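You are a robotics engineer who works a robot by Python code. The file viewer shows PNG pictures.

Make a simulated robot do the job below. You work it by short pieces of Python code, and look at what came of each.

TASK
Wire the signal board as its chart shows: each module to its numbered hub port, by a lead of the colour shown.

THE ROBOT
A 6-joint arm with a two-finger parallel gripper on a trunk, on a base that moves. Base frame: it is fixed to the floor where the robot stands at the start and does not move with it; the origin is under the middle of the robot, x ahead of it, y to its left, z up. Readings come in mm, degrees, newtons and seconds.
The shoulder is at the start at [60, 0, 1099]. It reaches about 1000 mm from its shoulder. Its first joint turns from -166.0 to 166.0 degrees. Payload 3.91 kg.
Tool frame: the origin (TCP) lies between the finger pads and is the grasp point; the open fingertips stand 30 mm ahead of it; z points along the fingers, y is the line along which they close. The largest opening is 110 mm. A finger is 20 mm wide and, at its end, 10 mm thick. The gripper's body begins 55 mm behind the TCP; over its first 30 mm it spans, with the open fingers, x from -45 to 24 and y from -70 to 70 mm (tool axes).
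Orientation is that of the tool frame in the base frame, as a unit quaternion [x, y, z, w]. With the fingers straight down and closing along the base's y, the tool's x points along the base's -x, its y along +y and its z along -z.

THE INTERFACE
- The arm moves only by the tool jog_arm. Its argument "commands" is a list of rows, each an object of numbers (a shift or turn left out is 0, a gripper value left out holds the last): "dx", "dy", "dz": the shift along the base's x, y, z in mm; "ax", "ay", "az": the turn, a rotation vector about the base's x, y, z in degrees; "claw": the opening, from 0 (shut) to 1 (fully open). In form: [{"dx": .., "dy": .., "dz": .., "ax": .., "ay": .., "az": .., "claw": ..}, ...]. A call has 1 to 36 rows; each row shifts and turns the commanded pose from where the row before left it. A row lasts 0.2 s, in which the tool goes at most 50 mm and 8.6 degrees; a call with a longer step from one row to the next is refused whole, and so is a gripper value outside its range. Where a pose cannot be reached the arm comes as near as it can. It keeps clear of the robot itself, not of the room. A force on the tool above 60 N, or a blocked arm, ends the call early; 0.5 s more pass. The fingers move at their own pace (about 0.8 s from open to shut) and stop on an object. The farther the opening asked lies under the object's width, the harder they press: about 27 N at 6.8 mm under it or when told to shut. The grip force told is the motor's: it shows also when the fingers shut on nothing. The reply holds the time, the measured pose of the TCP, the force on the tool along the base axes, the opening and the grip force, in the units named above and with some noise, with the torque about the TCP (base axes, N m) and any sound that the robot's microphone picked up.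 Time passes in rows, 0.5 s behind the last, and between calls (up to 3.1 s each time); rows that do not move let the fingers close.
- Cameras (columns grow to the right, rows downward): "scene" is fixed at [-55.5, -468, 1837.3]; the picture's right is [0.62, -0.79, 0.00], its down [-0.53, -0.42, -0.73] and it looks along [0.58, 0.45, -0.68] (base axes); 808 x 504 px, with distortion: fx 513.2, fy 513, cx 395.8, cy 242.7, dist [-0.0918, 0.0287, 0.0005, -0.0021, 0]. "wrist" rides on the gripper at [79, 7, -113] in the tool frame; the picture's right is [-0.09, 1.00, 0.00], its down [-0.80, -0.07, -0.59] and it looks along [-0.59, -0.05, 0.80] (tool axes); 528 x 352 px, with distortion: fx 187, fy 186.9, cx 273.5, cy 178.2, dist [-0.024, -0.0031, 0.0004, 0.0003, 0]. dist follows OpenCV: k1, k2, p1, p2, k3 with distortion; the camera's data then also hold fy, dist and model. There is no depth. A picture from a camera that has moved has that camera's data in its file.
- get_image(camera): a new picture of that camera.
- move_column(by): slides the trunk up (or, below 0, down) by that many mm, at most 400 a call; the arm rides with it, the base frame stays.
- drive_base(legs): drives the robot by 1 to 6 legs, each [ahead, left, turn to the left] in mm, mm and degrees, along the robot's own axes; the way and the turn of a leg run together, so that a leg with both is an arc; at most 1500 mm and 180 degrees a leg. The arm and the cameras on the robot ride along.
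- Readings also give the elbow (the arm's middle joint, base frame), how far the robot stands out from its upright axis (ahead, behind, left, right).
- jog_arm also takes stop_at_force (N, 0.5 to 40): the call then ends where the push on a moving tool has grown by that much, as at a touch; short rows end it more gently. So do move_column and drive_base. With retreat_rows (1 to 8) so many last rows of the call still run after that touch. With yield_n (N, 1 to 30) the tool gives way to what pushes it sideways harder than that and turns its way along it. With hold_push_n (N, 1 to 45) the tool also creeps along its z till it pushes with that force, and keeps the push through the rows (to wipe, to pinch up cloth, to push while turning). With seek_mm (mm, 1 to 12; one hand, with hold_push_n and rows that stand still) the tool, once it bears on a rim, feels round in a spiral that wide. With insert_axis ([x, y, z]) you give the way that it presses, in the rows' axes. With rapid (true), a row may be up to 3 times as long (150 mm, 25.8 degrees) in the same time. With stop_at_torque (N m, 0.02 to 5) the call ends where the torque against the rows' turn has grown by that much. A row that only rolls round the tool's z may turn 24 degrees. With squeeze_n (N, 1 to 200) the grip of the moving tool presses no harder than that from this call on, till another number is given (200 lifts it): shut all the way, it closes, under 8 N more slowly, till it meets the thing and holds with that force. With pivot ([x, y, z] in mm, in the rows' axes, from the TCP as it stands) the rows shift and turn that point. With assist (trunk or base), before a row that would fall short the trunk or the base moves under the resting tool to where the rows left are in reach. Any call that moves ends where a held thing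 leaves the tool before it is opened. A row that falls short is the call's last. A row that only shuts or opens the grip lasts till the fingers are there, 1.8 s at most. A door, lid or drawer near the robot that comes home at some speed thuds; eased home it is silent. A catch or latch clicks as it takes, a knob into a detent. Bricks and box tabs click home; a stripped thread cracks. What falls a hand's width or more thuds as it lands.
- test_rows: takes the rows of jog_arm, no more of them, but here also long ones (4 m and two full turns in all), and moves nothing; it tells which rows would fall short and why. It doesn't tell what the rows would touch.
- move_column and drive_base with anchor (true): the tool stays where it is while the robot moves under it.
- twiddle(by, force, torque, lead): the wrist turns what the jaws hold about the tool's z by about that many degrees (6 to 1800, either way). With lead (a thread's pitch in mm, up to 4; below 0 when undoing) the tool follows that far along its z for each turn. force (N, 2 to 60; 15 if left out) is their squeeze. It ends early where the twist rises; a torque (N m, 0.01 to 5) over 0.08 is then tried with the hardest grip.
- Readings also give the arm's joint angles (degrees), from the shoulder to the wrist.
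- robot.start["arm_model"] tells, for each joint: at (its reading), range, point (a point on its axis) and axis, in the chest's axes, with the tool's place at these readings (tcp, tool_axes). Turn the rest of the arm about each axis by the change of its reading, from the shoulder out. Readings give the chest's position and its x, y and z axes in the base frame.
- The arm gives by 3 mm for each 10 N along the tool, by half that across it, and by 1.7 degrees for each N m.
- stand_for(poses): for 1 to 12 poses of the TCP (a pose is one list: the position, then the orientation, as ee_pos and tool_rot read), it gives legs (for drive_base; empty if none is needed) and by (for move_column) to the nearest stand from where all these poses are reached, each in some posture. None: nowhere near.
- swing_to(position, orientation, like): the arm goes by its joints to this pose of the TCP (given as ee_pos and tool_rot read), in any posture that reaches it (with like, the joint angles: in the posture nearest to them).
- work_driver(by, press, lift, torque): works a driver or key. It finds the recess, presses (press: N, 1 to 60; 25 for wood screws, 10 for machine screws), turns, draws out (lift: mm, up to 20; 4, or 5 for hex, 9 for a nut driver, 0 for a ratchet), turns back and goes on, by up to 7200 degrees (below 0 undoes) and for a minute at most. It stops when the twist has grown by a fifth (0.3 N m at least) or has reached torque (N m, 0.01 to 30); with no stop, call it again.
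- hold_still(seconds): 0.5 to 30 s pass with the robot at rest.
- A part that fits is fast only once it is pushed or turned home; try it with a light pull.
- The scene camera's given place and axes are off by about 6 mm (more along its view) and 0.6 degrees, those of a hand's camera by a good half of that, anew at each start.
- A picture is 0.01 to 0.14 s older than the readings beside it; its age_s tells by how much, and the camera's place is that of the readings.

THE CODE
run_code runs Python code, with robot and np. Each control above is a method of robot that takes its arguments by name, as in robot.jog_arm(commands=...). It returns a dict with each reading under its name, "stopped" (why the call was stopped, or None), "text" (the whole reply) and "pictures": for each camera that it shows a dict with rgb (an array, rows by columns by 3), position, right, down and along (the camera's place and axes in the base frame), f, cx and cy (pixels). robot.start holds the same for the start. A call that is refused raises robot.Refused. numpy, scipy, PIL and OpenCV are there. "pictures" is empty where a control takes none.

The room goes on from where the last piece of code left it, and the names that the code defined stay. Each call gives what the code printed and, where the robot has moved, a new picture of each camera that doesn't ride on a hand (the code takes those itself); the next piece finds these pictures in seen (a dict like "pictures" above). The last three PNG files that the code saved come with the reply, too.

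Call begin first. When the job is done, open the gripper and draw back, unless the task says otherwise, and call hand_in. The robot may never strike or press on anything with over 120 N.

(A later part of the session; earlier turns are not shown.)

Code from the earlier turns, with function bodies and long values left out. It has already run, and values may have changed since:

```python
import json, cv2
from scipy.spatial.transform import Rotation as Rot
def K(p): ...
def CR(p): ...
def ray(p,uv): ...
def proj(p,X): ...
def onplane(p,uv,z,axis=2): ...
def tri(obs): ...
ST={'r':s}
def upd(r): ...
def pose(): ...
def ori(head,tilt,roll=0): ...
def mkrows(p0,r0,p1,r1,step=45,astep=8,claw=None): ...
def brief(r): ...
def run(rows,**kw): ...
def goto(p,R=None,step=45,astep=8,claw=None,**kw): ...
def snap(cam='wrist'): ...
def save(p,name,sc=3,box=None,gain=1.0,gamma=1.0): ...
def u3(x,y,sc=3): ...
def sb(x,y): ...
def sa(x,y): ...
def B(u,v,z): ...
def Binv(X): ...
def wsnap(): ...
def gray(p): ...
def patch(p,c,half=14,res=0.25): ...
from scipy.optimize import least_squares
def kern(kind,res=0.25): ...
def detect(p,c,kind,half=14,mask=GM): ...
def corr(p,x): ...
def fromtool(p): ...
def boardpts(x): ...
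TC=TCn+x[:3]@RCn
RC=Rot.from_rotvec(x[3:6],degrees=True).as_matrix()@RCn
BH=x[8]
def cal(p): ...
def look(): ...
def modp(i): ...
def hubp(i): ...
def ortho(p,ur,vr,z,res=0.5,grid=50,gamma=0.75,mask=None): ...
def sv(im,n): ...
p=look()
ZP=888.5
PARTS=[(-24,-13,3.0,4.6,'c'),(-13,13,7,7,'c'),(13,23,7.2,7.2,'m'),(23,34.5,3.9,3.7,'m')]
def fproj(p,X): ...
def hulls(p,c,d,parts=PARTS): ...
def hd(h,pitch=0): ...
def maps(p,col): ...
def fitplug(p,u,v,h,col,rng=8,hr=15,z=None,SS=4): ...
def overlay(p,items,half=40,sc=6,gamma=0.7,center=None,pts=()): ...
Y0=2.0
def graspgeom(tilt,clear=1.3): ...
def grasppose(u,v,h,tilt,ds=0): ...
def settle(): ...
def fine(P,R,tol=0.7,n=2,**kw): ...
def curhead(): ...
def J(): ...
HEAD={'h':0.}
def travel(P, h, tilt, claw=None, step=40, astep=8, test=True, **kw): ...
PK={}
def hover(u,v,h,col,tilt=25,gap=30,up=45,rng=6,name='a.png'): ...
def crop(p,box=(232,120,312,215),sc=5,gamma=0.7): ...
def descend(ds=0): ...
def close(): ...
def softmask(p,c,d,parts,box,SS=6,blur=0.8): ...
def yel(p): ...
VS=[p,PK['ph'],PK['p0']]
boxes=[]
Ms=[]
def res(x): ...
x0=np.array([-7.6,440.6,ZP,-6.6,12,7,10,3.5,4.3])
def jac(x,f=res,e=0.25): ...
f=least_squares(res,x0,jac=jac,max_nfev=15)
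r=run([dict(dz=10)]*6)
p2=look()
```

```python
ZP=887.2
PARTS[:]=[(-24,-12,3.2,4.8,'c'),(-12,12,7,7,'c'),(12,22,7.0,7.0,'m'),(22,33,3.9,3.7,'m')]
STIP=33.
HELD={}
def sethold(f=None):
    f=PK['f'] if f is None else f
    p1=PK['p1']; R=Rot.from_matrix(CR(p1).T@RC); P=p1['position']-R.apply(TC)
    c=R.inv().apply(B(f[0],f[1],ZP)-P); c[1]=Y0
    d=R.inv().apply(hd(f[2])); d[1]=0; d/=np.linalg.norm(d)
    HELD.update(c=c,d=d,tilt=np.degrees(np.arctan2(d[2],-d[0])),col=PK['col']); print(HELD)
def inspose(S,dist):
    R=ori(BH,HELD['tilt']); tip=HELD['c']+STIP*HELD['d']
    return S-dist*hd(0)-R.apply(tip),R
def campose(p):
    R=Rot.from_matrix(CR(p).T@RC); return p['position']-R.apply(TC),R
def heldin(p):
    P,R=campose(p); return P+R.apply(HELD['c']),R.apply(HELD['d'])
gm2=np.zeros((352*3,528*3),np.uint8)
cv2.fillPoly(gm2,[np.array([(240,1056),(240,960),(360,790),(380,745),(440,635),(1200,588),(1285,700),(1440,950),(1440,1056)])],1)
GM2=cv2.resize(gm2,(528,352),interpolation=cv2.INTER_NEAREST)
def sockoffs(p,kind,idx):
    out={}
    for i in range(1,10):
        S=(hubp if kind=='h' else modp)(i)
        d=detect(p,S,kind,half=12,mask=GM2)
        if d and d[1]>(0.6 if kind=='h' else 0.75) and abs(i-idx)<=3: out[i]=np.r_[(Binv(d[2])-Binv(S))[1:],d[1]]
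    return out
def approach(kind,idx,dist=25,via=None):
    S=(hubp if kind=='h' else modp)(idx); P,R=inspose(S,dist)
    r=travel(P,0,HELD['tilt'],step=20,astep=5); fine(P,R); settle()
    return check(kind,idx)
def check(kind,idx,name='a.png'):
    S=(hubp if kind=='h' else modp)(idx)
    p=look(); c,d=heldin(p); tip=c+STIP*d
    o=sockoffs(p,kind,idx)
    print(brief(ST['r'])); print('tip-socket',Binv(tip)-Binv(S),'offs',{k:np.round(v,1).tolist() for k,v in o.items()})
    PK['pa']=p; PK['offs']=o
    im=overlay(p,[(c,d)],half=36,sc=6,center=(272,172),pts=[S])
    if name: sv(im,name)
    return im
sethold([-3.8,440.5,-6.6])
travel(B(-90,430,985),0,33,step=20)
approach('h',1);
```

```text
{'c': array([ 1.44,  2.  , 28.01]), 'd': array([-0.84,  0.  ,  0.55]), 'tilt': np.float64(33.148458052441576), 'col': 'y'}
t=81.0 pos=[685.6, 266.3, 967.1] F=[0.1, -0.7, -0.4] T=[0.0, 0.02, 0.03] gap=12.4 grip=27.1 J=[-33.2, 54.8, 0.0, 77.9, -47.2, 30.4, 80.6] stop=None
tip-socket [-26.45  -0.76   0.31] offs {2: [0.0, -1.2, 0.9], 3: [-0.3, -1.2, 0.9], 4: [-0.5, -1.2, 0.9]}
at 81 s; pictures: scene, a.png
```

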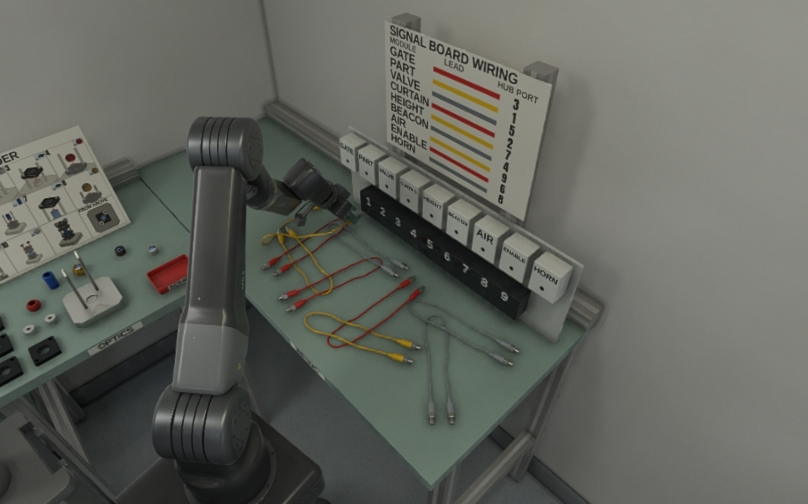

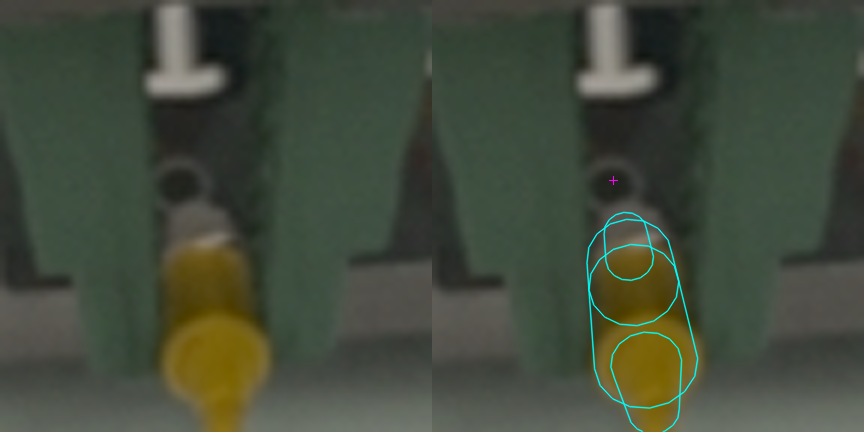

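```python
RB=Rot.from_euler('z',BH,degrees=True)
def brow(du=0,dv=0,dz=0,**k):
    w=RB.apply([du,dv,dz]); return dict(dx=float(w[0]),dy=float(w[1]),dz=float(w[2]),**k)
def bforce(r): return RB.inv().apply(r['ft_force'])
def tipnow():
    P,R=pose(); return Binv(P+R.apply(HELD['c']+STIP*HELD['d']))
r=run([brow(4,0.2,-0.55)]*4+[{}]); print(tipnow())
i1=check('h',1,None)
r=run([brow(1)]*14+[{}],stop_at_force=4); print(brief(r),tipnow(),bforce(r))
r=settle(); print(bforce(r))
i2=check('h',1,None)
sv(np.vstack([i1,i2]),'a.png')
```

```text
[ -8.37 232.13 941.12]
t=82.2 pos=[703.4, 264.3, 965.6] F=[-0.1, 0.6, -1.2] T=[0.02, 0.02, -0.02] gap=12.4 grip=26.9 J=[-32.2, 56.3, 0.0, 74.7, -44.3, 30.6, 77.1] stop=None
tip-socket [-8.49 -0.45 -1.99] offs {2: [0.0, -1.0, 0.9], 3: [0.0, -1.0, 0.9], 4: [-0.3, -1.0, 0.9]}
t=85.5 pos=[714.2, 262.4, 967.2] F=[1.1, 1.2, -0.5] T=[0.04, 0.0, 0.08] gap=12.5 grip=27.2 J=[-31.6, 57.1, 0.0, 72.6, -42.8, 31.0, 74.7] stop=stopped in row 14: the force on the tool changed by as much as was asked; the commanded pose now lies on the row's line, as far along as the tool got [  2.62 232.47 942.81] [ 0.88  1.37 -0.5 ]
[0.71 1.75 0.3 ]
t=86.0 pos=[714.0, 262.5, 967.2] F=[1.0, 1.6, 0.3] T=[0.04, -0.06, 0.06] gap=12.5 grip=27.2 J=[-31.6, 57.1, 0.0, 72.7, -42.8, 31.0, 74.7] stop=None
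tip-socket [ 2.07  0.16 -0.79] offs {2: [0.0, 0.0, 0.9], 3: [-0.3, -0.2, 0.9], 4: [-0.3, 0.0, 0.9]}
at 86 s; pictures: scene, a.png
```

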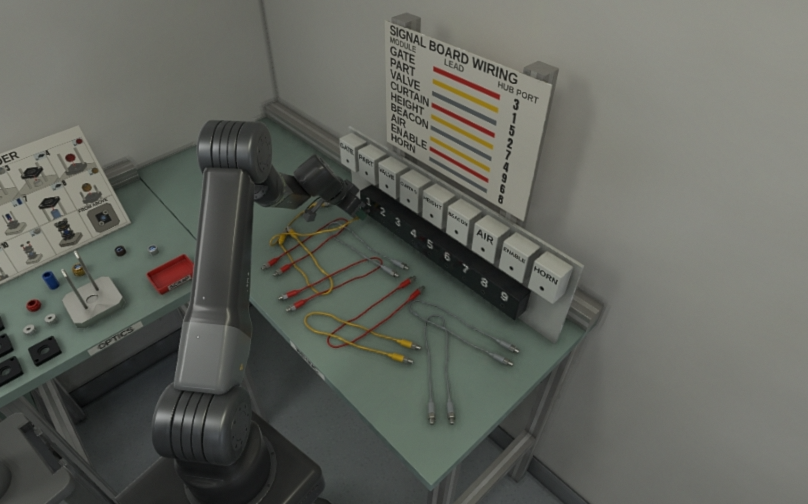

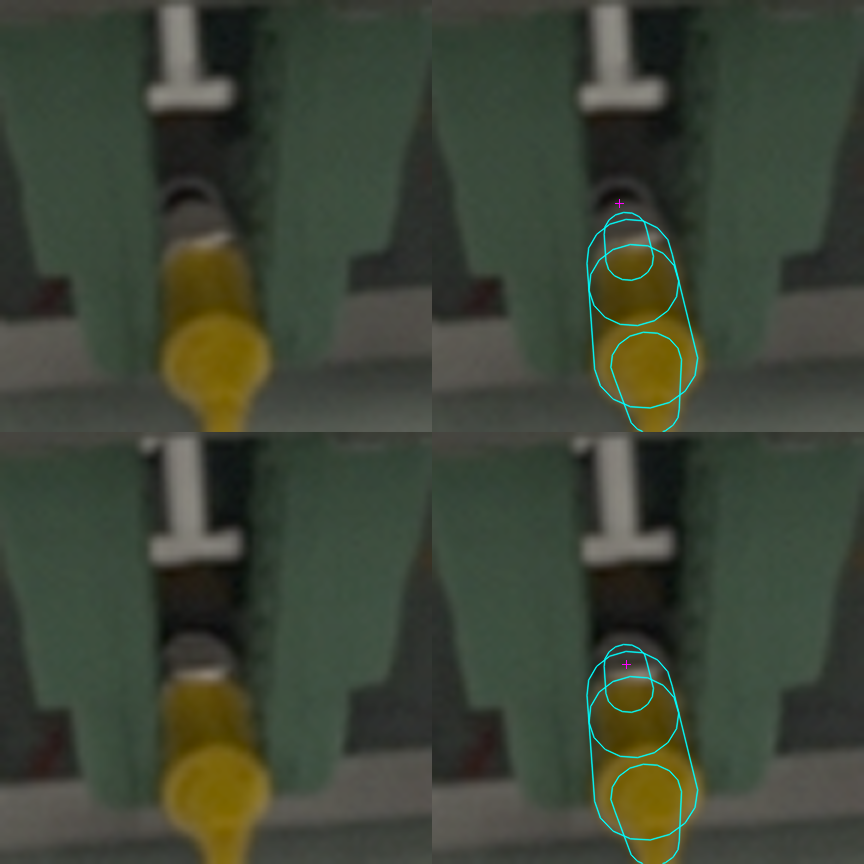

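```python
for i in range(7):
    r=run([brow(1)]*2+[{},{},{}]); F=bforce(r)
    print(tipnow(),F,r['ft_torque'],r['stopped'],[l for l in r['text'].split('\n') if 'sound' in l.lower() or 'click' in l.lower()])
    if F[0]<-12: break
print(r['text'])
check('h',1);
```

```text
[  2.35 232.35 942.82] [-3.73  3.42 -2.8 ] [0.13, 0.12, 0.17] None []
[  4.75 233.1  943.32] [-4.41  3.2  -1.4 ] [0.11, 0.13, 0.18] None []
[  6.15 232.7  942.22] [-7.75  3.74  0.4 ] [0.07, 0.13, 0.09] None []
[  5.99 232.17 941.53] [-10.07   2.53   1.  ] [0.09, 0.15, 0.11] None []
[  7.36 232.34 941.92] [-12.49   3.03   0.6 ] [0.12, 0.29, 0.11] None []
time_s: 91.5
ee_pos: [719.1, 261.9, 966.7]
tool_rot: [0.081, 0.957, -0.021, 0.279]
ft_force: [-11.8, 5.1, 0.6]
mean force: [-11.82, 4.32, 0.8]
ft_torque: [0.12, 0.29, 0.11]
finger_gap: 12.5
grip_force: 27.0
joint angles: [-31.4, 57.8, 0.0, 70.8, -40.8, 32.2, 72.5]
elbow: [347.0, 175.1, 1370.0]
joints allow a turn about the tool's z of: [100.0, -240.0]
trunk travel left (down, up): [-514.0, 26.0]
robot x, y, heading: [1.2, 2.3, 0.0]
stands out: [745.0, 280.0, 366.0, 280.0]
chest position: [0.2, 1.5, 1099.4]
chest axes: [[1.0, 0.0001, -0.0002], [-0.0001, 1.0, -0.0016], [0.0002, 0.0016, 1.0]]
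t=91.5 pos=[719.1, 261.9, 966.7] F=[-11.8, 5.1, 0.6] T=[0.12, 0.29, 0.11] gap=12.5 grip=27.0 J=[-31.4, 57.8, 0.0, 70.8, -40.8, 32.2, 72.5] stop=None
tip-socket [ 6.96  0.09 -1.39] offs {2: [0.0, -0.5, 0.9], 3: [0.0, -0.5, 0.9], 4: [-0.3, -0.5, 0.9]}
at 92 s; pictures: scene, a.png
```

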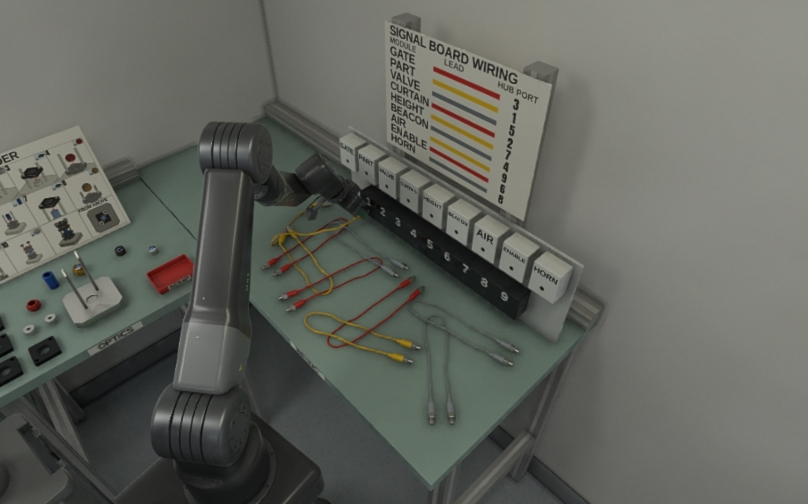

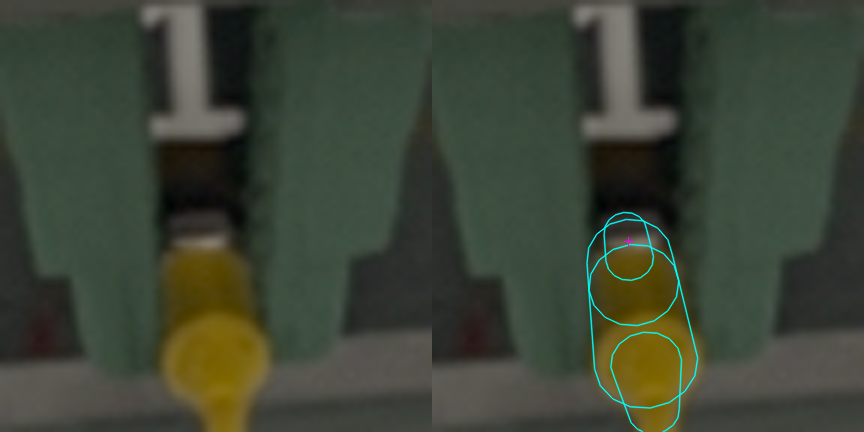

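```python
def sounds(r): return [l for l in r['text'].split('\n') if 'sound' in l.lower() or 'click' in l.lower() or 'heard' in l.lower()]
r=run([brow(0,0.6,0),{},{},{}]); print(tipnow(),bforce(r))
for i in range(7):
    r=run([brow(0.7)]*2+[{},{},{}]); F=bforce(r)
    print(tipnow(),F,r['ft_torque'],r['stopped'],sounds(r))
    if F[0]<-22: break
print([k for k in r.keys()])
check('h',1);
```

```text
[  7.46 232.36 941.92] [-11.65   2.26   1.5 ]
[  9.74 233.88 943.03] [-10.3    2.08  -0.3 ] [0.07, 0.2, 0.08] None ['heard: snap']
[ 10.22 232.01 941.94] [-9.99  2.04  0.9 ] [0.08, 0.24, 0.1] None []
[ 10.26 232.03 941.95] [-12.99   2.94   0.  ] [0.15, 0.31, 0.07] None []
[ 10.25 232.13 941.95] [-17.32   2.2    1.2 ] [0.14, 0.37, 0.09] None []
[ 10.32 232.18 941.84] [-19.5    3.04   0.4 ] [0.13, 0.41, 0.05] None []
[ 10.38 232.05 941.85] [-23.6    2.13  -0.1 ] [0.15, 0.5, -0.02] None []
['stopped', 'text', 'time_s', 'ee_pos', 'tool_rot', 'ft_force', 'mean force', 'ft_torque', 'finger_gap', 'grip_force', 'joint angles', 'elbow', "joints allow a turn about the tool's z of", 'trunk travel left (down, up)', 'robot x, y, heading', 'stands out', 'chest position', 'chest axes', 'pictures']
t=99.0 pos=[722.3, 261.3, 967.1] F=[-22.9, 6.1, -0.1] T=[0.15, 0.5, -0.02] gap=12.4 grip=27.1 J=[-31.1, 58.4, 0.0, 69.0, -38.5, 33.4, 70.1] stop=None
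tip-socket [10.25 -0.02 -1.76] offs {2: [-0.8, -1.2, 0.9], 3: [-1.0, -1.2, 0.9], 4: [-1.5, -1.2, 0.8]}
at 99 s; pictures: scene, a.png
```

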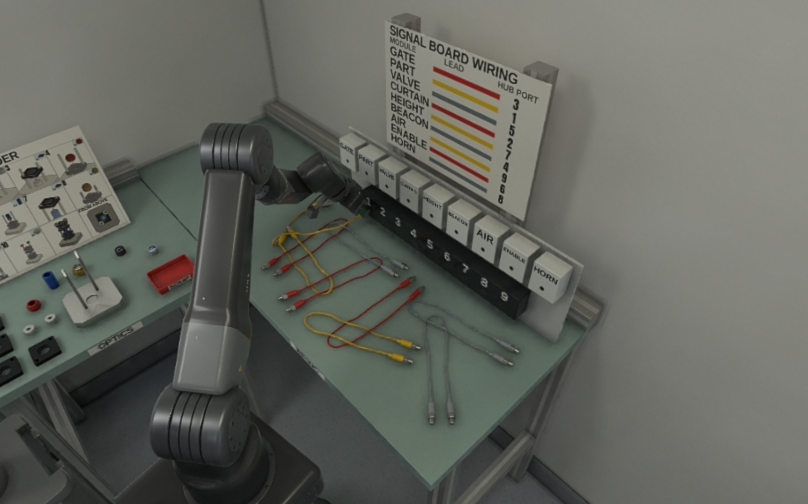

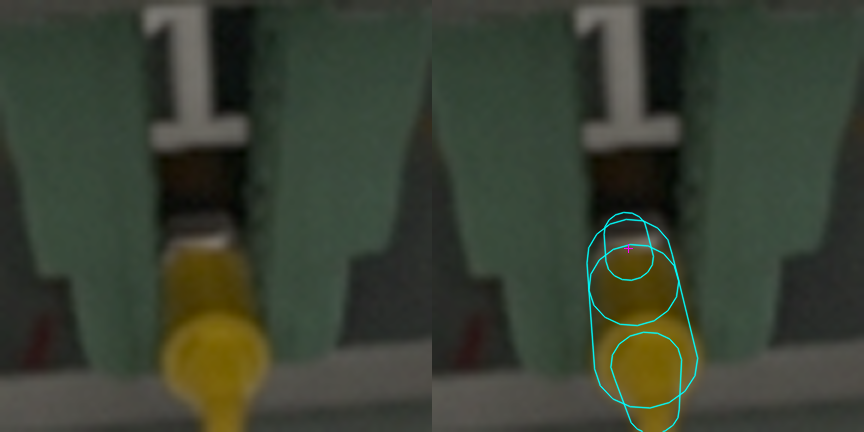

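```python
def mforce(r): return RB.inv().apply(r.get('mean force',r['ft_force']))
r=run([brow(-1)]*5+[{},{},{}]); print(tipnow(),mforce(r))
for i in range(8):
    r=run([brow(-0.8),{},{},{}]); F=mforce(r); print(tipnow(),F,sounds(r))
    if F[0]>3: break
r=run([brow(1.0),{},{},{}]); print(tipnow(),mforce(r))
r=run([dict(claw=30/110),{},{}]); print(brief(r),sounds(r))
pa=look()
r=run([brow(-3,0,6)]*3+[brow(-8,0,12)]*4); settle()
pb=look()
travel(B(-200,330,1100),0,-8,claw=1.0); settle(); pc=look()
sv(np.hstack([crop(pa),crop(pb,box=(232,70,312,165))]),'a.png')
sv(ortho(pc,(-400,20),(50,600),ZP,res=0.6),'b.png')
```

```text
[ 10.4  232.36 942.02] [-12.06   1.96   0.39]
[ 10.38 232.19 942.04] [-10.12   2.21   0.58] []
[ 10.43 232.32 942.03] [-7.41  2.55  0.86] []
[ 10.43 232.32 942.03] [-7.19  2.41  0.73] []
[ 10.37 232.31 942.02] [-4.26  2.7   0.58] []
[ 10.44 232.16 942.14] [-4.25  2.49  0.15] []
[ 10.38 232.3  942.12] [-0.08  2.59  0.19] []
[ 10.28 232.28 942.12] [0.36 3.14 0.49] []
[ 10.29 232.18 942.11] [3.72 3.48 0.54] []
[ 10.36 232.11 942.23] [4.1  3.24 0.43]
t=110.8 pos=[723.3, 262.0, 967.1] F=[0.0, -0.7, -0.9] T=[-0.02, -0.02, 0.03] gap=30.4 grip=0.0 J=[-31.3, 58.0, 0.0, 70.8, -42.2, 31.8, 73.7] stop=None []
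at 116 s; pictures: scene, a.png, b.png
```

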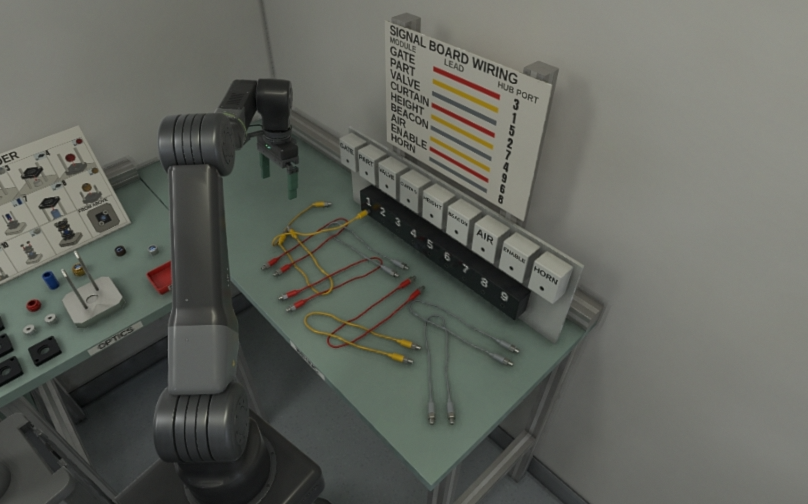

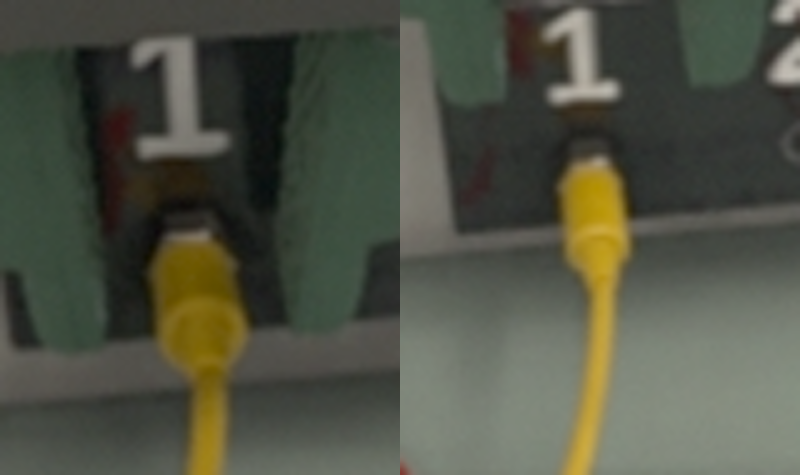

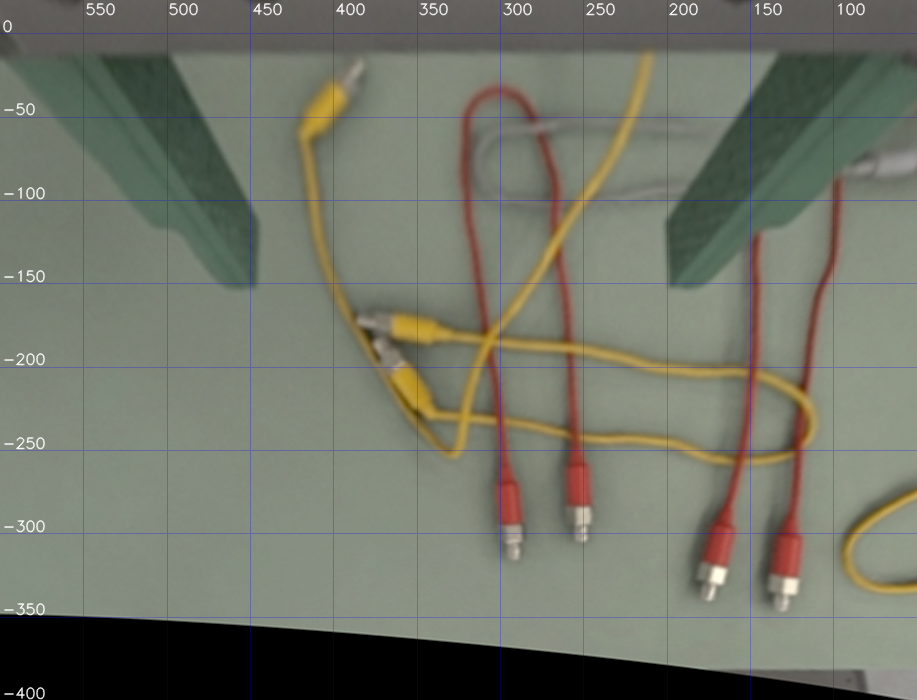

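```python
travel(B(-200,-250,1050),0,10,claw=0.8)
travel(B(-130,-270,1020),-60,15); settle()
p=look(); f1=fitplug(p,-78,-299,-77,'g',rng=9); f2=fitplug(p,-36,-297,-77,'g',rng=9); print(f1,f2)
im=overlay(p,[(B(f[0],f[1],ZP),hd(f[2])) for f in (f1,f2)],half=55,sc=4)
im2=hover(*f1,'g',name=None)
sv(np.vstack([im,im2]),'a.png')
```

```text
[ -79.  -298.3  -75.6] [ -40.2 -286.5  -80. ]
fit [ -77.7 -301.6  -77.2] t=124.2 pos=[588.5, -245.2, 958.4] F=[0.8, -0.2, 0.0] T=[0.0, 0.05, 0.02] gap=30.2 grip=0.1 J=[11.5, 50.3, 0.0, 85.8, -36.5, 42.5, 100.8] stop=None
at 124 s; pictures: scene, a.png
```

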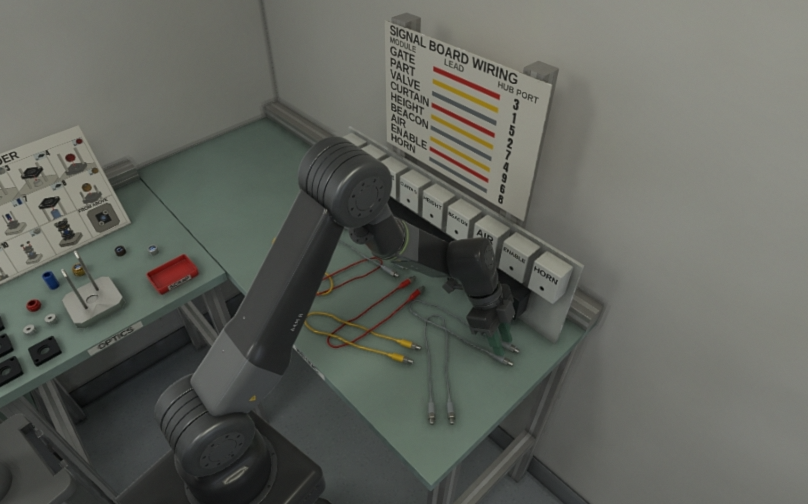

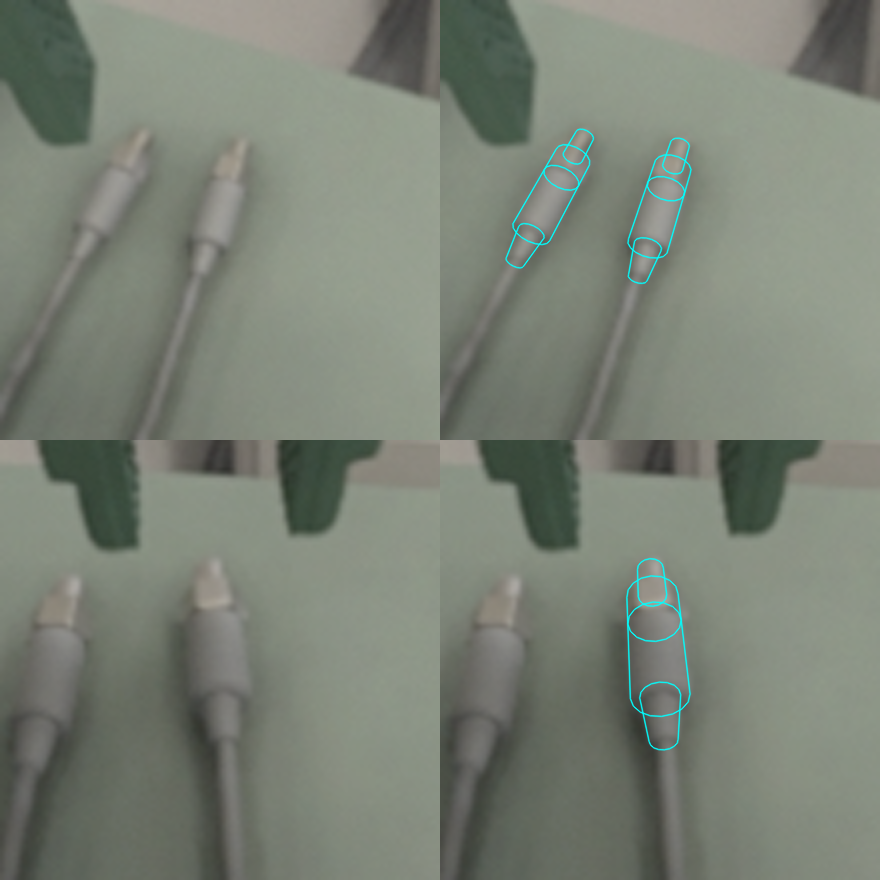

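```python
descend(); close(); sethold()
i0=overlay(PK['p1'],[heldin(PK['p1'])],half=36,sc=6,center=(272,165))
r=run([dict(dz=10)]*3)
travel(B(-130,-330,975),-60,HELD['tilt'],step=15,astep=5)
travel(B(-130,-220,985),0,HELD['tilt'],step=15,astep=5)
i1=approach('h',8)
sv(np.vstack([i0,i1]),'a.png')
```

```text
down t=127.2 pos=[588.3, -247.4, 913.7] F=[-0.3, 1.1, 0.3] T=[0.01, -0.05, 0.01] gap=30.2 grip=0.1 J=[11.9, 55.0, 0.0, 86.5, -40.9, 38.6, 107.7] stop=None [-0.54 -0.25  1.  ]
closed t=128.9 pos=[588.1, -247.5, 914.4] F=[0.3, 1.2, 2.6] T=[-0.02, -0.01, 0.02] gap=12.8 grip=26.7 J=[11.8, 55.0, 0.0, 86.4, -40.8, 38.8, 107.7] stop=None
{'c': array([ 3.54,  2.  , 28.15]), 'd': array([-0.91,  0.  ,  0.42]), 'tilt': np.float64(25.111133769327903), 'col': 'g'}
t=137.6 pos=[622.2, -132.8, 970.8] F=[1.0, 0.9, -0.6] T=[-0.02, 0.0, 0.01] gap=12.7 grip=27.0 J=[6.3, 44.0, 0.0, 91.3, -5.2, 19.3, 8.2] stop=None
tip-socket [-26.04   0.42   1.05] offs {5: [1.0, 0.2, 0.9], 6: [1.0, 0.2, 0.8], 7: [1.0, 0.2, 0.9], 9: [0.8, 0.0, 0.9]}
at 138 s; pictures: scene, a.png
```

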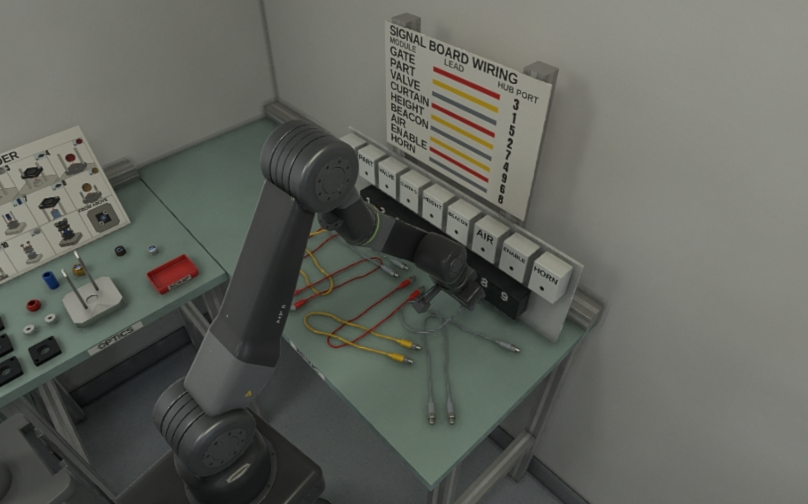

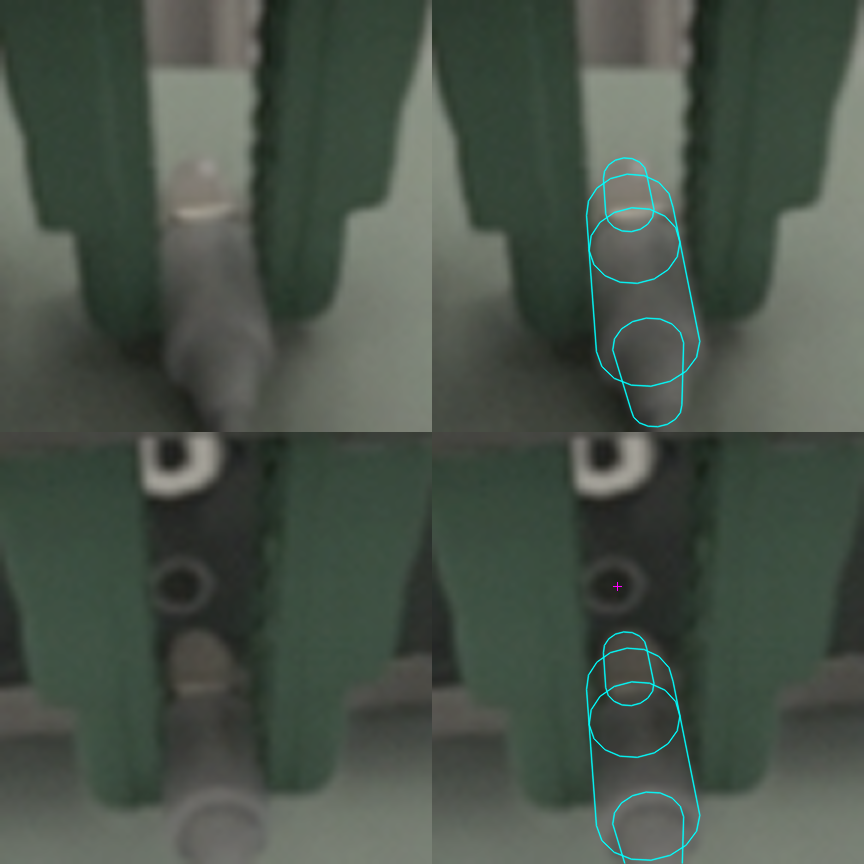

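```python
def tiperr(kind,idx,off=(0.6,0.0)):
    S=(hubp if kind=='h' else modp)(idx)
    p=look(); c,d=heldin(p); tip=c+STIP*d
    o=sockoffs(p,kind,idx); o.pop(idx,None)
    o={k:v for k,v in o.items() if np.hypot(*v[:2])<3.2}
    near=sorted(o,key=lambda k:abs(k-idx))[:3]
    m=np.median([o[k][:2] for k in near],0) if near else np.zeros(2)
    e=Binv(tip)-Binv(S); e[1:]-=m+np.array(off); PK['pa']=p
    return e,len(near)
def advance(kind,idx,off=(0.6,0.0)):
    e,n=tiperr(kind,idx,off); print('e0',e,n)
    run([brow((-10-e[0])/3,-e[1]/3,-e[2]/3)]*3+[{},{}])
    e,n=tiperr(kind,idx,off); print('e1',e,n)
    run([brow((-4-e[0])/2,-0.8*e[1]/2,-0.8*e[2]/2)]*2+[{},{}])
    e,n=tiperr(kind,idx,off); print('e2',e,n)
    c=-0.7*e[1:]*(abs(e[1:])>0.35)
    rows=[brow(0.8,c[0]/2,c[1]/2)]*2+[brow(1)]*int(round(6.5-e[0]-1.6))+[{},{}]
    r=run(rows,stop_at_force=7); print('in',tipnow(),mforce(r),r['ft_torque'],sounds(r),bool(r['stopped']))
    return r
def push(fmax=17):
    snapd=False
    for i in range(14):
        F=mforce(ST['r']); lat=np.clip(F[1:]*0.12,-0.5,0.5)*(abs(F[1:])>1.8)
        r=run([brow(0.8,lat[0]/2,lat[1]/2)]*2+[{},{},{}]); F=mforce(r); sn=sounds(r); t=tipnow()
        print('  push',t,F,sn)
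        if sn: snapd=True
        if snapd and F[0]<-13: break
        if F[0]<-24 or (F[0]<-9 and t[0]<2.0 and not snapd): break
    return snapd
def pulltest():
    t0=tipnow(); F=mforce(ST['r'])
    r=run([brow(F[0]*0.4/3)]*3+[{},{},{}])
    for i in range(8):
        F=mforce(r)
        if F[0]>2.5: break
        r=run([brow(-1.0),{},{},{}])
    t1=tipnow(); print('pull',mforce(r),'moved',t1-t0,sounds(r))
    ok=mforce(r)[0]>2.5 and t1[0]-t0[0]>-1.5
    r=run([brow(1.6),{},{}])
    return ok
def release():
    r=run([dict(claw=28/110),{},{}]); print('open',r['finger_gap'],r['ft_force'],sounds(r))
    pa=look()
    r=run([brow(-2,0,6)]*3+[brow(-10,0,12)]*3+[{}]); pb=look()
    return np.hstack([crop(pa,sc=4),crop(pb,box=(232,75,312,170),sc=4)])
r=advance('h',8)
```

```text
e0 [-26.04  -1.18   0.8 ] 3
e1 [-9.98  0.62 -0.02] 3
e2 [-3.96  0.15 -0.27] 3
in [   6.43 -172.85  943.38] [-3.44  0.43 -0.28] [0.0, 0.13, -0.02] [] False
at 142 s; pictures: scene
```

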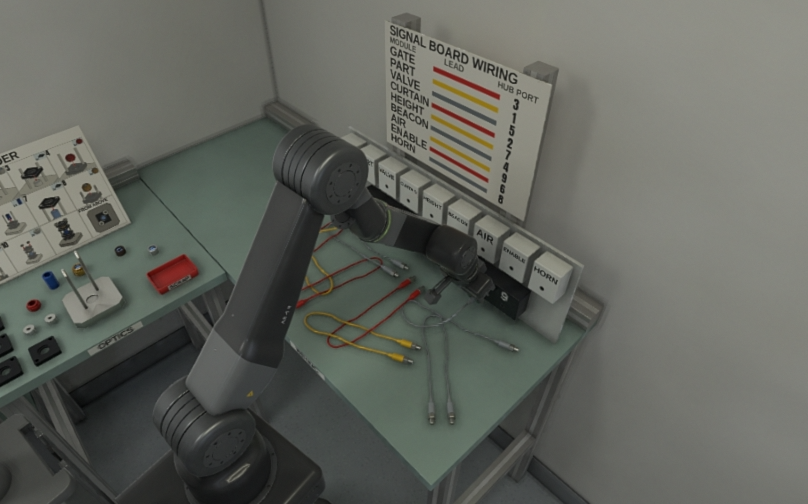

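```python
def survey(v,name='b.png',u=-190,z=1110,w=290,res=0.6):
    p0,_=pose(); b=Binv(p0)
    if b[0]>-120 or b[2]<1020: travel(B(min(b[0],-130),b[1],max(b[2],1030)),HEAD['h'],15)
    travel(B(u,v,z),0,-5,claw=1.0); settle(); p=look(); ST['sv']=p
    im=ortho(p,(-400,10),(v-w,v+w),ZP,res=res)
    if name: sv(im,name)
    return p
def finish():
    sn=push()
    if not sn: print('NO SNAP'); return False
    ok=pulltest()
    if not ok: print('PULL FAILED'); return False
    sv(release(),'a.png'); return True
if finish(): survey(-120)
```

```text
push [   7.6  -173.16  942.68] [-2.56  0.37 -0.5 ] []
  push [   8.64 -173.6   943.18] [-5.64  0.42 -0.09] []
  push [   9.75 -172.7   943.29] [-7.84 -0.1   0.59] []
  push [  10.02 -172.03  942.01] [-9.7   1.29  0.14] []
  push [  10.68 -173.23  942.13] [-12.08   0.41   0.09] []
  push [  12.62 -172.68  943.02] [-10.38  -0.39  -0.71] ['heard: snap']
  push [  14.44 -173.18  943.02] [-10.59  -0.15   0.08] []
  push [  14.48 -173.24  943.03] [-12.53   0.87  -0.34] []
  push [  14.46 -173.23  942.96] [-15.96  -0.85   0.36] []
pull [ 4.22 -2.63 -3.35] moved [-0.07 -0.06  0.09] []
open 28.4 [0.0, 0.4, 0.2] []
at 163 s; pictures: scene, a.png, b.png
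```

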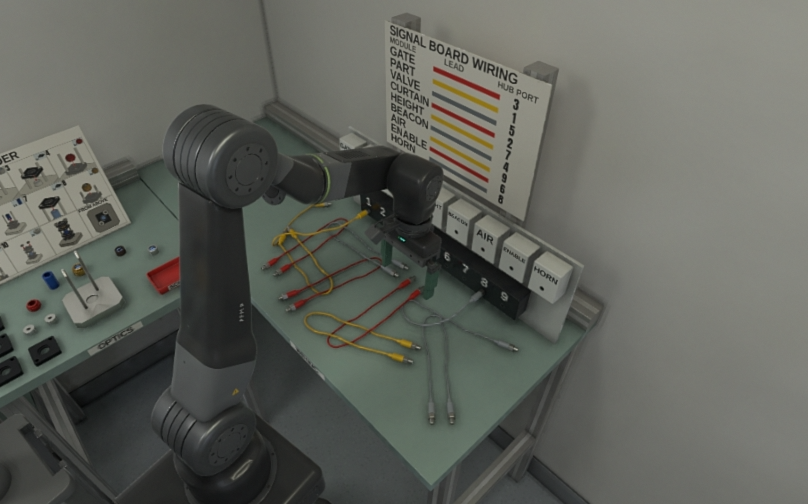

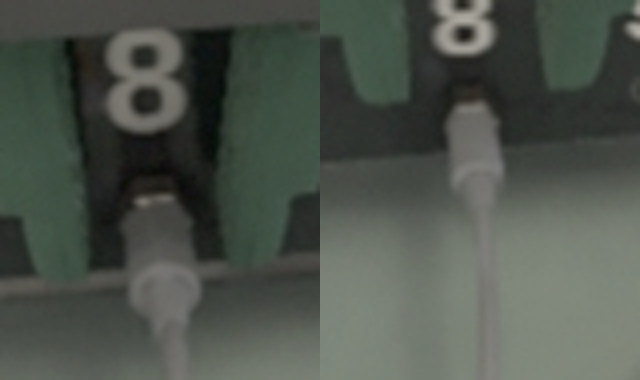

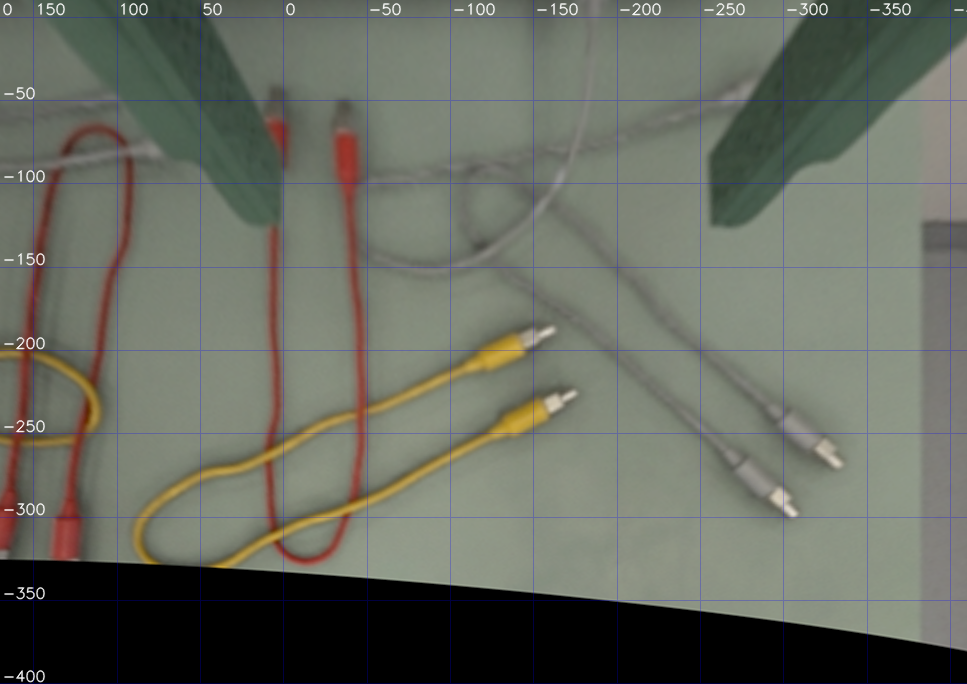

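```python
p=ST['sv']; f=fitplug(p,-238,-142,-66,'y'); print(f, fitplug(p,-200,-130,-66,'y'))
travel(B(f[0],f[1]+10,1020),f[2],20,claw=30/110)
hover(*f,'y');
```

```text
[-240.67 -143.87  -63.6 ] [-201.67 -128.73  -66.  ]
fit [-239.67 -146.17  -62.8 ] t=166.8 pos=[453.7, -63.4, 957.2] F=[0.1, -0.3, 0.1] T=[-0.02, 0.01, 0.01] gap=30.5 grip=0.0 J=[-9.1, 37.1, 0.0, 119.0, -52.5, 31.4, 129.4] stop=None
at 167 s; pictures: scene, a.png
```

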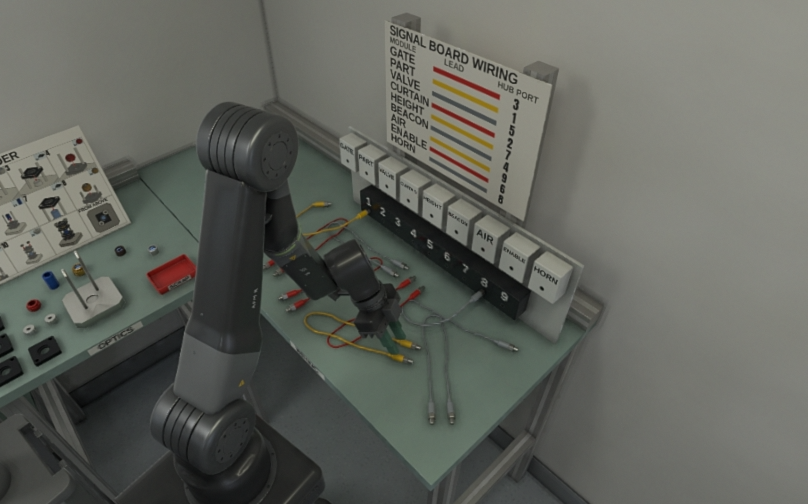

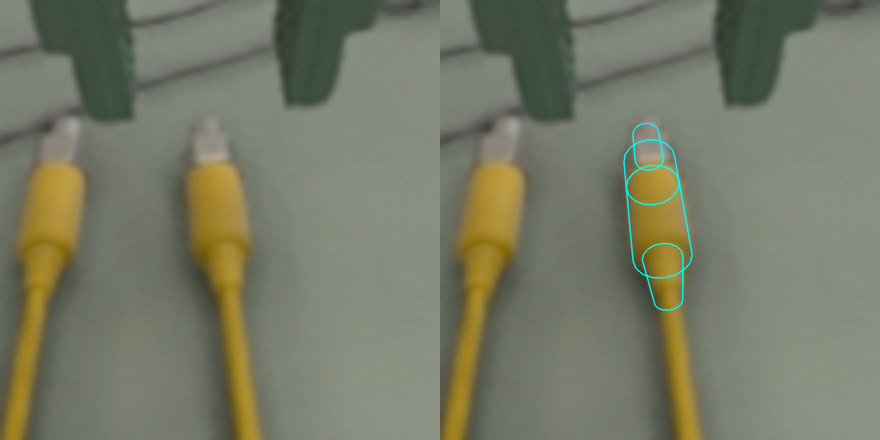

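```python
def shift(f,s,dh=0): return np.array([f[0]+s*np.cos(np.radians(f[2])),f[1]+s*np.sin(np.radians(f[2])),f[2]+dh])
def descend(ds=0):
    f=PK['f']; P,R=grasppose(*f,PK['tilt'],ds); HEAD['h']=f[2]
    r=goto(P+[0,0,14],R,step=15)
    r=fine(P+[0,0,14],R,tol=0.6,n=1)
    p0,_=pose()
    r=run(mkrows(p0,R,[P[0],P[1],P[2]],R,step=3)+[{}],stop_at_force=5)
    if r['stopped']: print('touched',brief(r)); r=run([dict(dz=0.8),{}])
    elif r['ee_pos'][2]-P[2]>0.6:
        r=run([dict(dz=float(P[2]-r['ee_pos'][2]-0.2)),{},{}])
    print('down',np.array(r['ee_pos'])-P,r['ft_force'],r['joint angles'])
    PK['p0']=look()
    return r
def grab(s=None,dh=0,ds=0):
    if s is None: s=0 if PK['col']=='g' else 2
    PK['f']=shift(PK['f'],s,dh); descend(ds); close(); sethold()
    PK['i0']=overlay(PK['p1'],[heldin(PK['p1'])],half=36,sc=5,center=(272,165))
    return run([dict(dz=10)]*3)
def check(kind,idx,name='a.png'):
    S=(hubp if kind=='h' else modp)(idx)
    p=look(); c,d=heldin(p); tip=c+STIP*d
    o=sockoffs(p,kind,idx)
    print(brief(ST['r'])); print('tip-socket',Binv(tip)-Binv(S),'offs',{k:np.round(v,1).tolist() for k,v in o.items()})
    PK['pa']=p; PK['offs']=o
    im=overlay(p,[(c,d)],half=36,sc=5,center=(272,165),pts=[S])
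    if name: sv(np.vstack([PK['i0'],im]),name)
    return im
grab(dh=-1)
travel(B(-190,-200,990),-40,HELD['tilt'],step=15,astep=5)
travel(B(-120,-232,985),0,HELD['tilt'],step=15,astep=5)
approach('h',9);
```

```text
down [-1.77 -0.08  0.1 ] [-0.3, -0.4, -0.4] [-5.5, 44.0, 0.0, 121.0, -70.1, 26.1, 146.2]
closed t=171.7 pos=[453.2, -68.2, 913.4] F=[0.4, 1.2, 2.2] T=[-0.02, 0.0, 0.01] gap=12.7 grip=27.2 J=[-5.7, 43.9, 0.0, 121.1, -69.7, 26.2, 145.9] stop=None
{'c': array([ 1.96,  2.  , 27.41]), 'd': array([-0.91,  0.  ,  0.42]), 'tilt': np.float64(25.035816915688244), 'col': 'y'}
t=179.0 pos=[612.6, -190.6, 968.2] F=[-0.1, 0.1, 0.2] T=[0.02, 0.01, 0.0] gap=12.7 grip=26.7 J=[13.0, 44.6, 0.0, 88.4, 3.5, 21.7, -5.9] stop=None
tip-socket [-24.79  -0.47  -0.32] offs {6: [-0.5, 0.0, 0.9], 7: [-0.5, 0.0, 0.9], 9: [-0.5, 0.2, 0.6]}
at 179 s; pictures: scene, a.png
```

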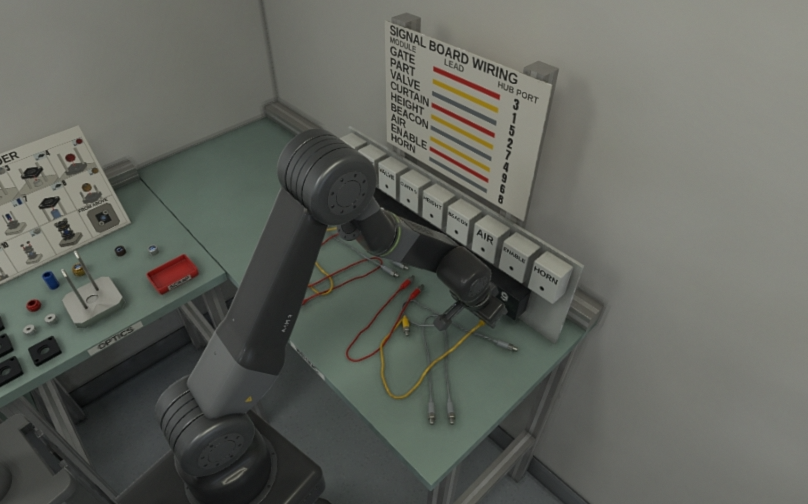

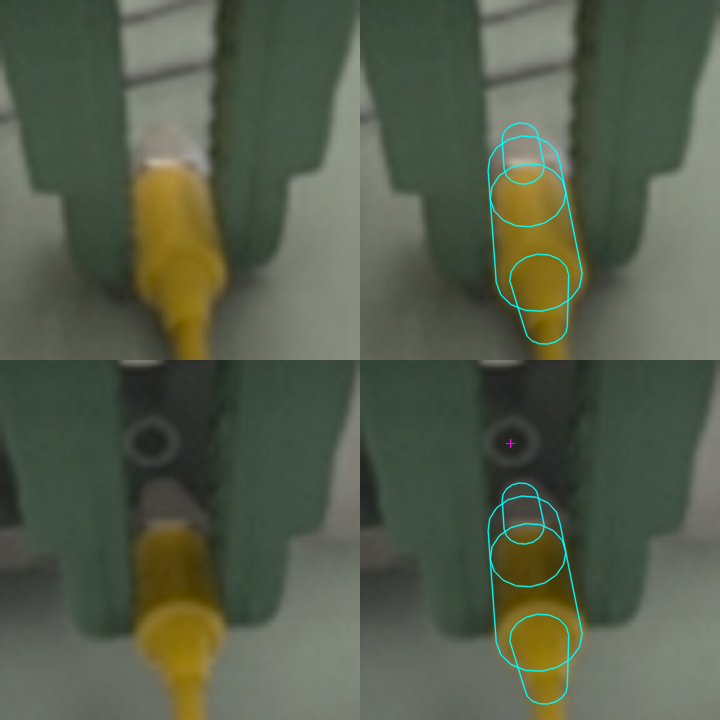

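```python
def plug(kind,idx,off=(0.6,0.0)):
    r=advance(kind,idx,off)
    if tipnow()[0]<3.0: print('NOT ENTERED'); check(kind,idx); return False
    return finish()
if plug('h',9,(0.6,-0.4)): survey(-120,u=-215)
```

```text
e0 [-24.79  -0.57   0.08] 2
e1 [-10.04   0.13  -0.51] 2
e2 [-3.85 -0.95 -0.14] 2
in [   5.56 -230.65  941.64] [-3.82  0.21 -0.35] [0.03, 0.13, 0.01] [] False
  push [   5.81 -230.91  943.54] [-3.96  0.54 -0.31] []
  push [   8.07 -231.97  941.76] [-5.9   0.34 -0.17] []
  push [   9.11 -230.4   942.79] [-9.02  0.27  0.1 ] []
  push [   8.19 -230.36  942.19] [-11.03   0.2    0.06] []
  push [   8.54 -230.39  942.19] [-12.09   0.41   0.34] []
  push [  11.99 -232.16  942.39] [-10.02  -0.33  -0.34] ['heard: snap']
  push [  12.54 -231.76  941.79] [-10.38   0.05   0.21] []
  push [  12.64 -231.86  941.91] [-13.76  -0.46   1.1 ] []
pull [ 2.6  -1.33 -0.97] moved [-0.03 -0.03  0.01] []
open 27.7 [0.3, 0.1, 0.4] []
at 202 s; pictures: scene, a.png, b.png
```

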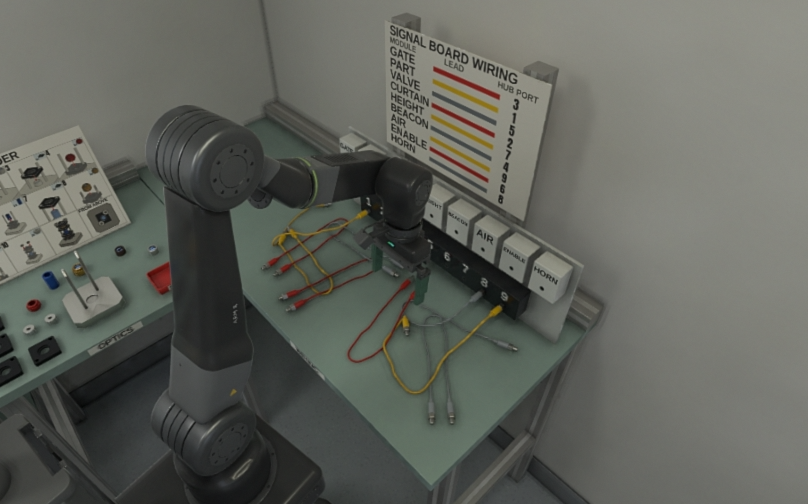

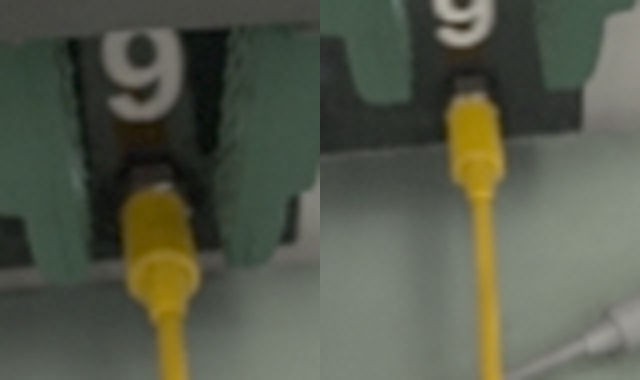

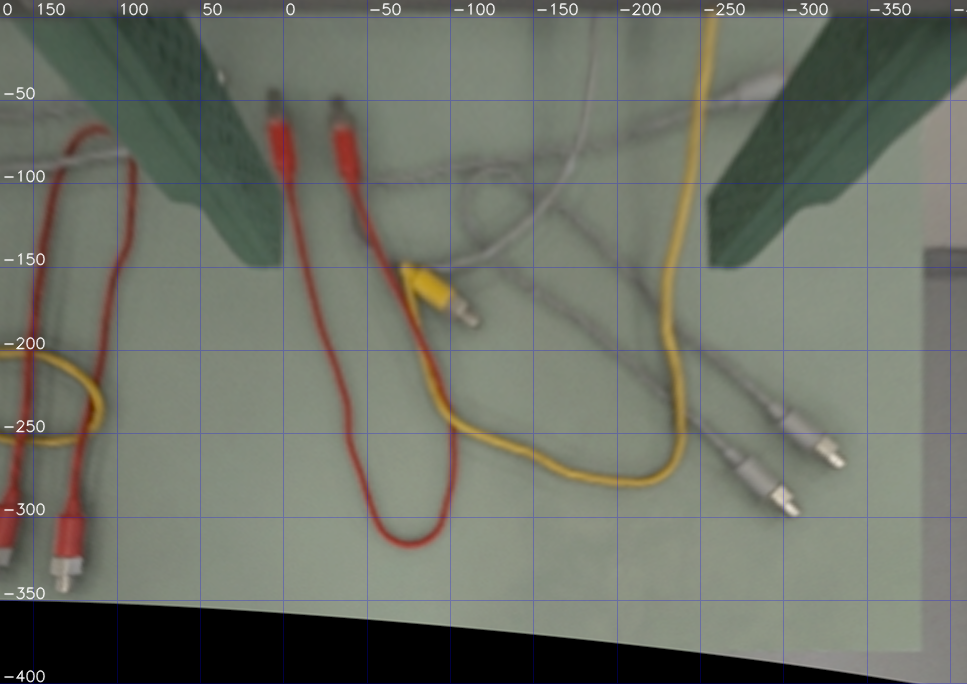

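```python
p=ST['sv']; f=fitplug(p,-80,-37,12,'r'); print(f, fitplug(p,-77,3,8,'r'))
travel(B(f[0]-30,f[1],1020),f[2],25,claw=30/110)
hover(*f,'r');
```

```text
[-84.43 -38.47  12.  ] [-80.07   0.33   9.8 ]
fit [-83.13 -36.77  11.4 ] t=205.4 pos=[620.6, 0.8, 959.1] F=[0.4, -0.1, 0.0] T=[0.01, -0.04, -0.02] gap=29.9 grip=0.1 J=[-7.6, 43.8, 0.0, 95.4, -8.5, 15.7, 12.8] stop=None
at 205 s; pictures: scene, a.png
```

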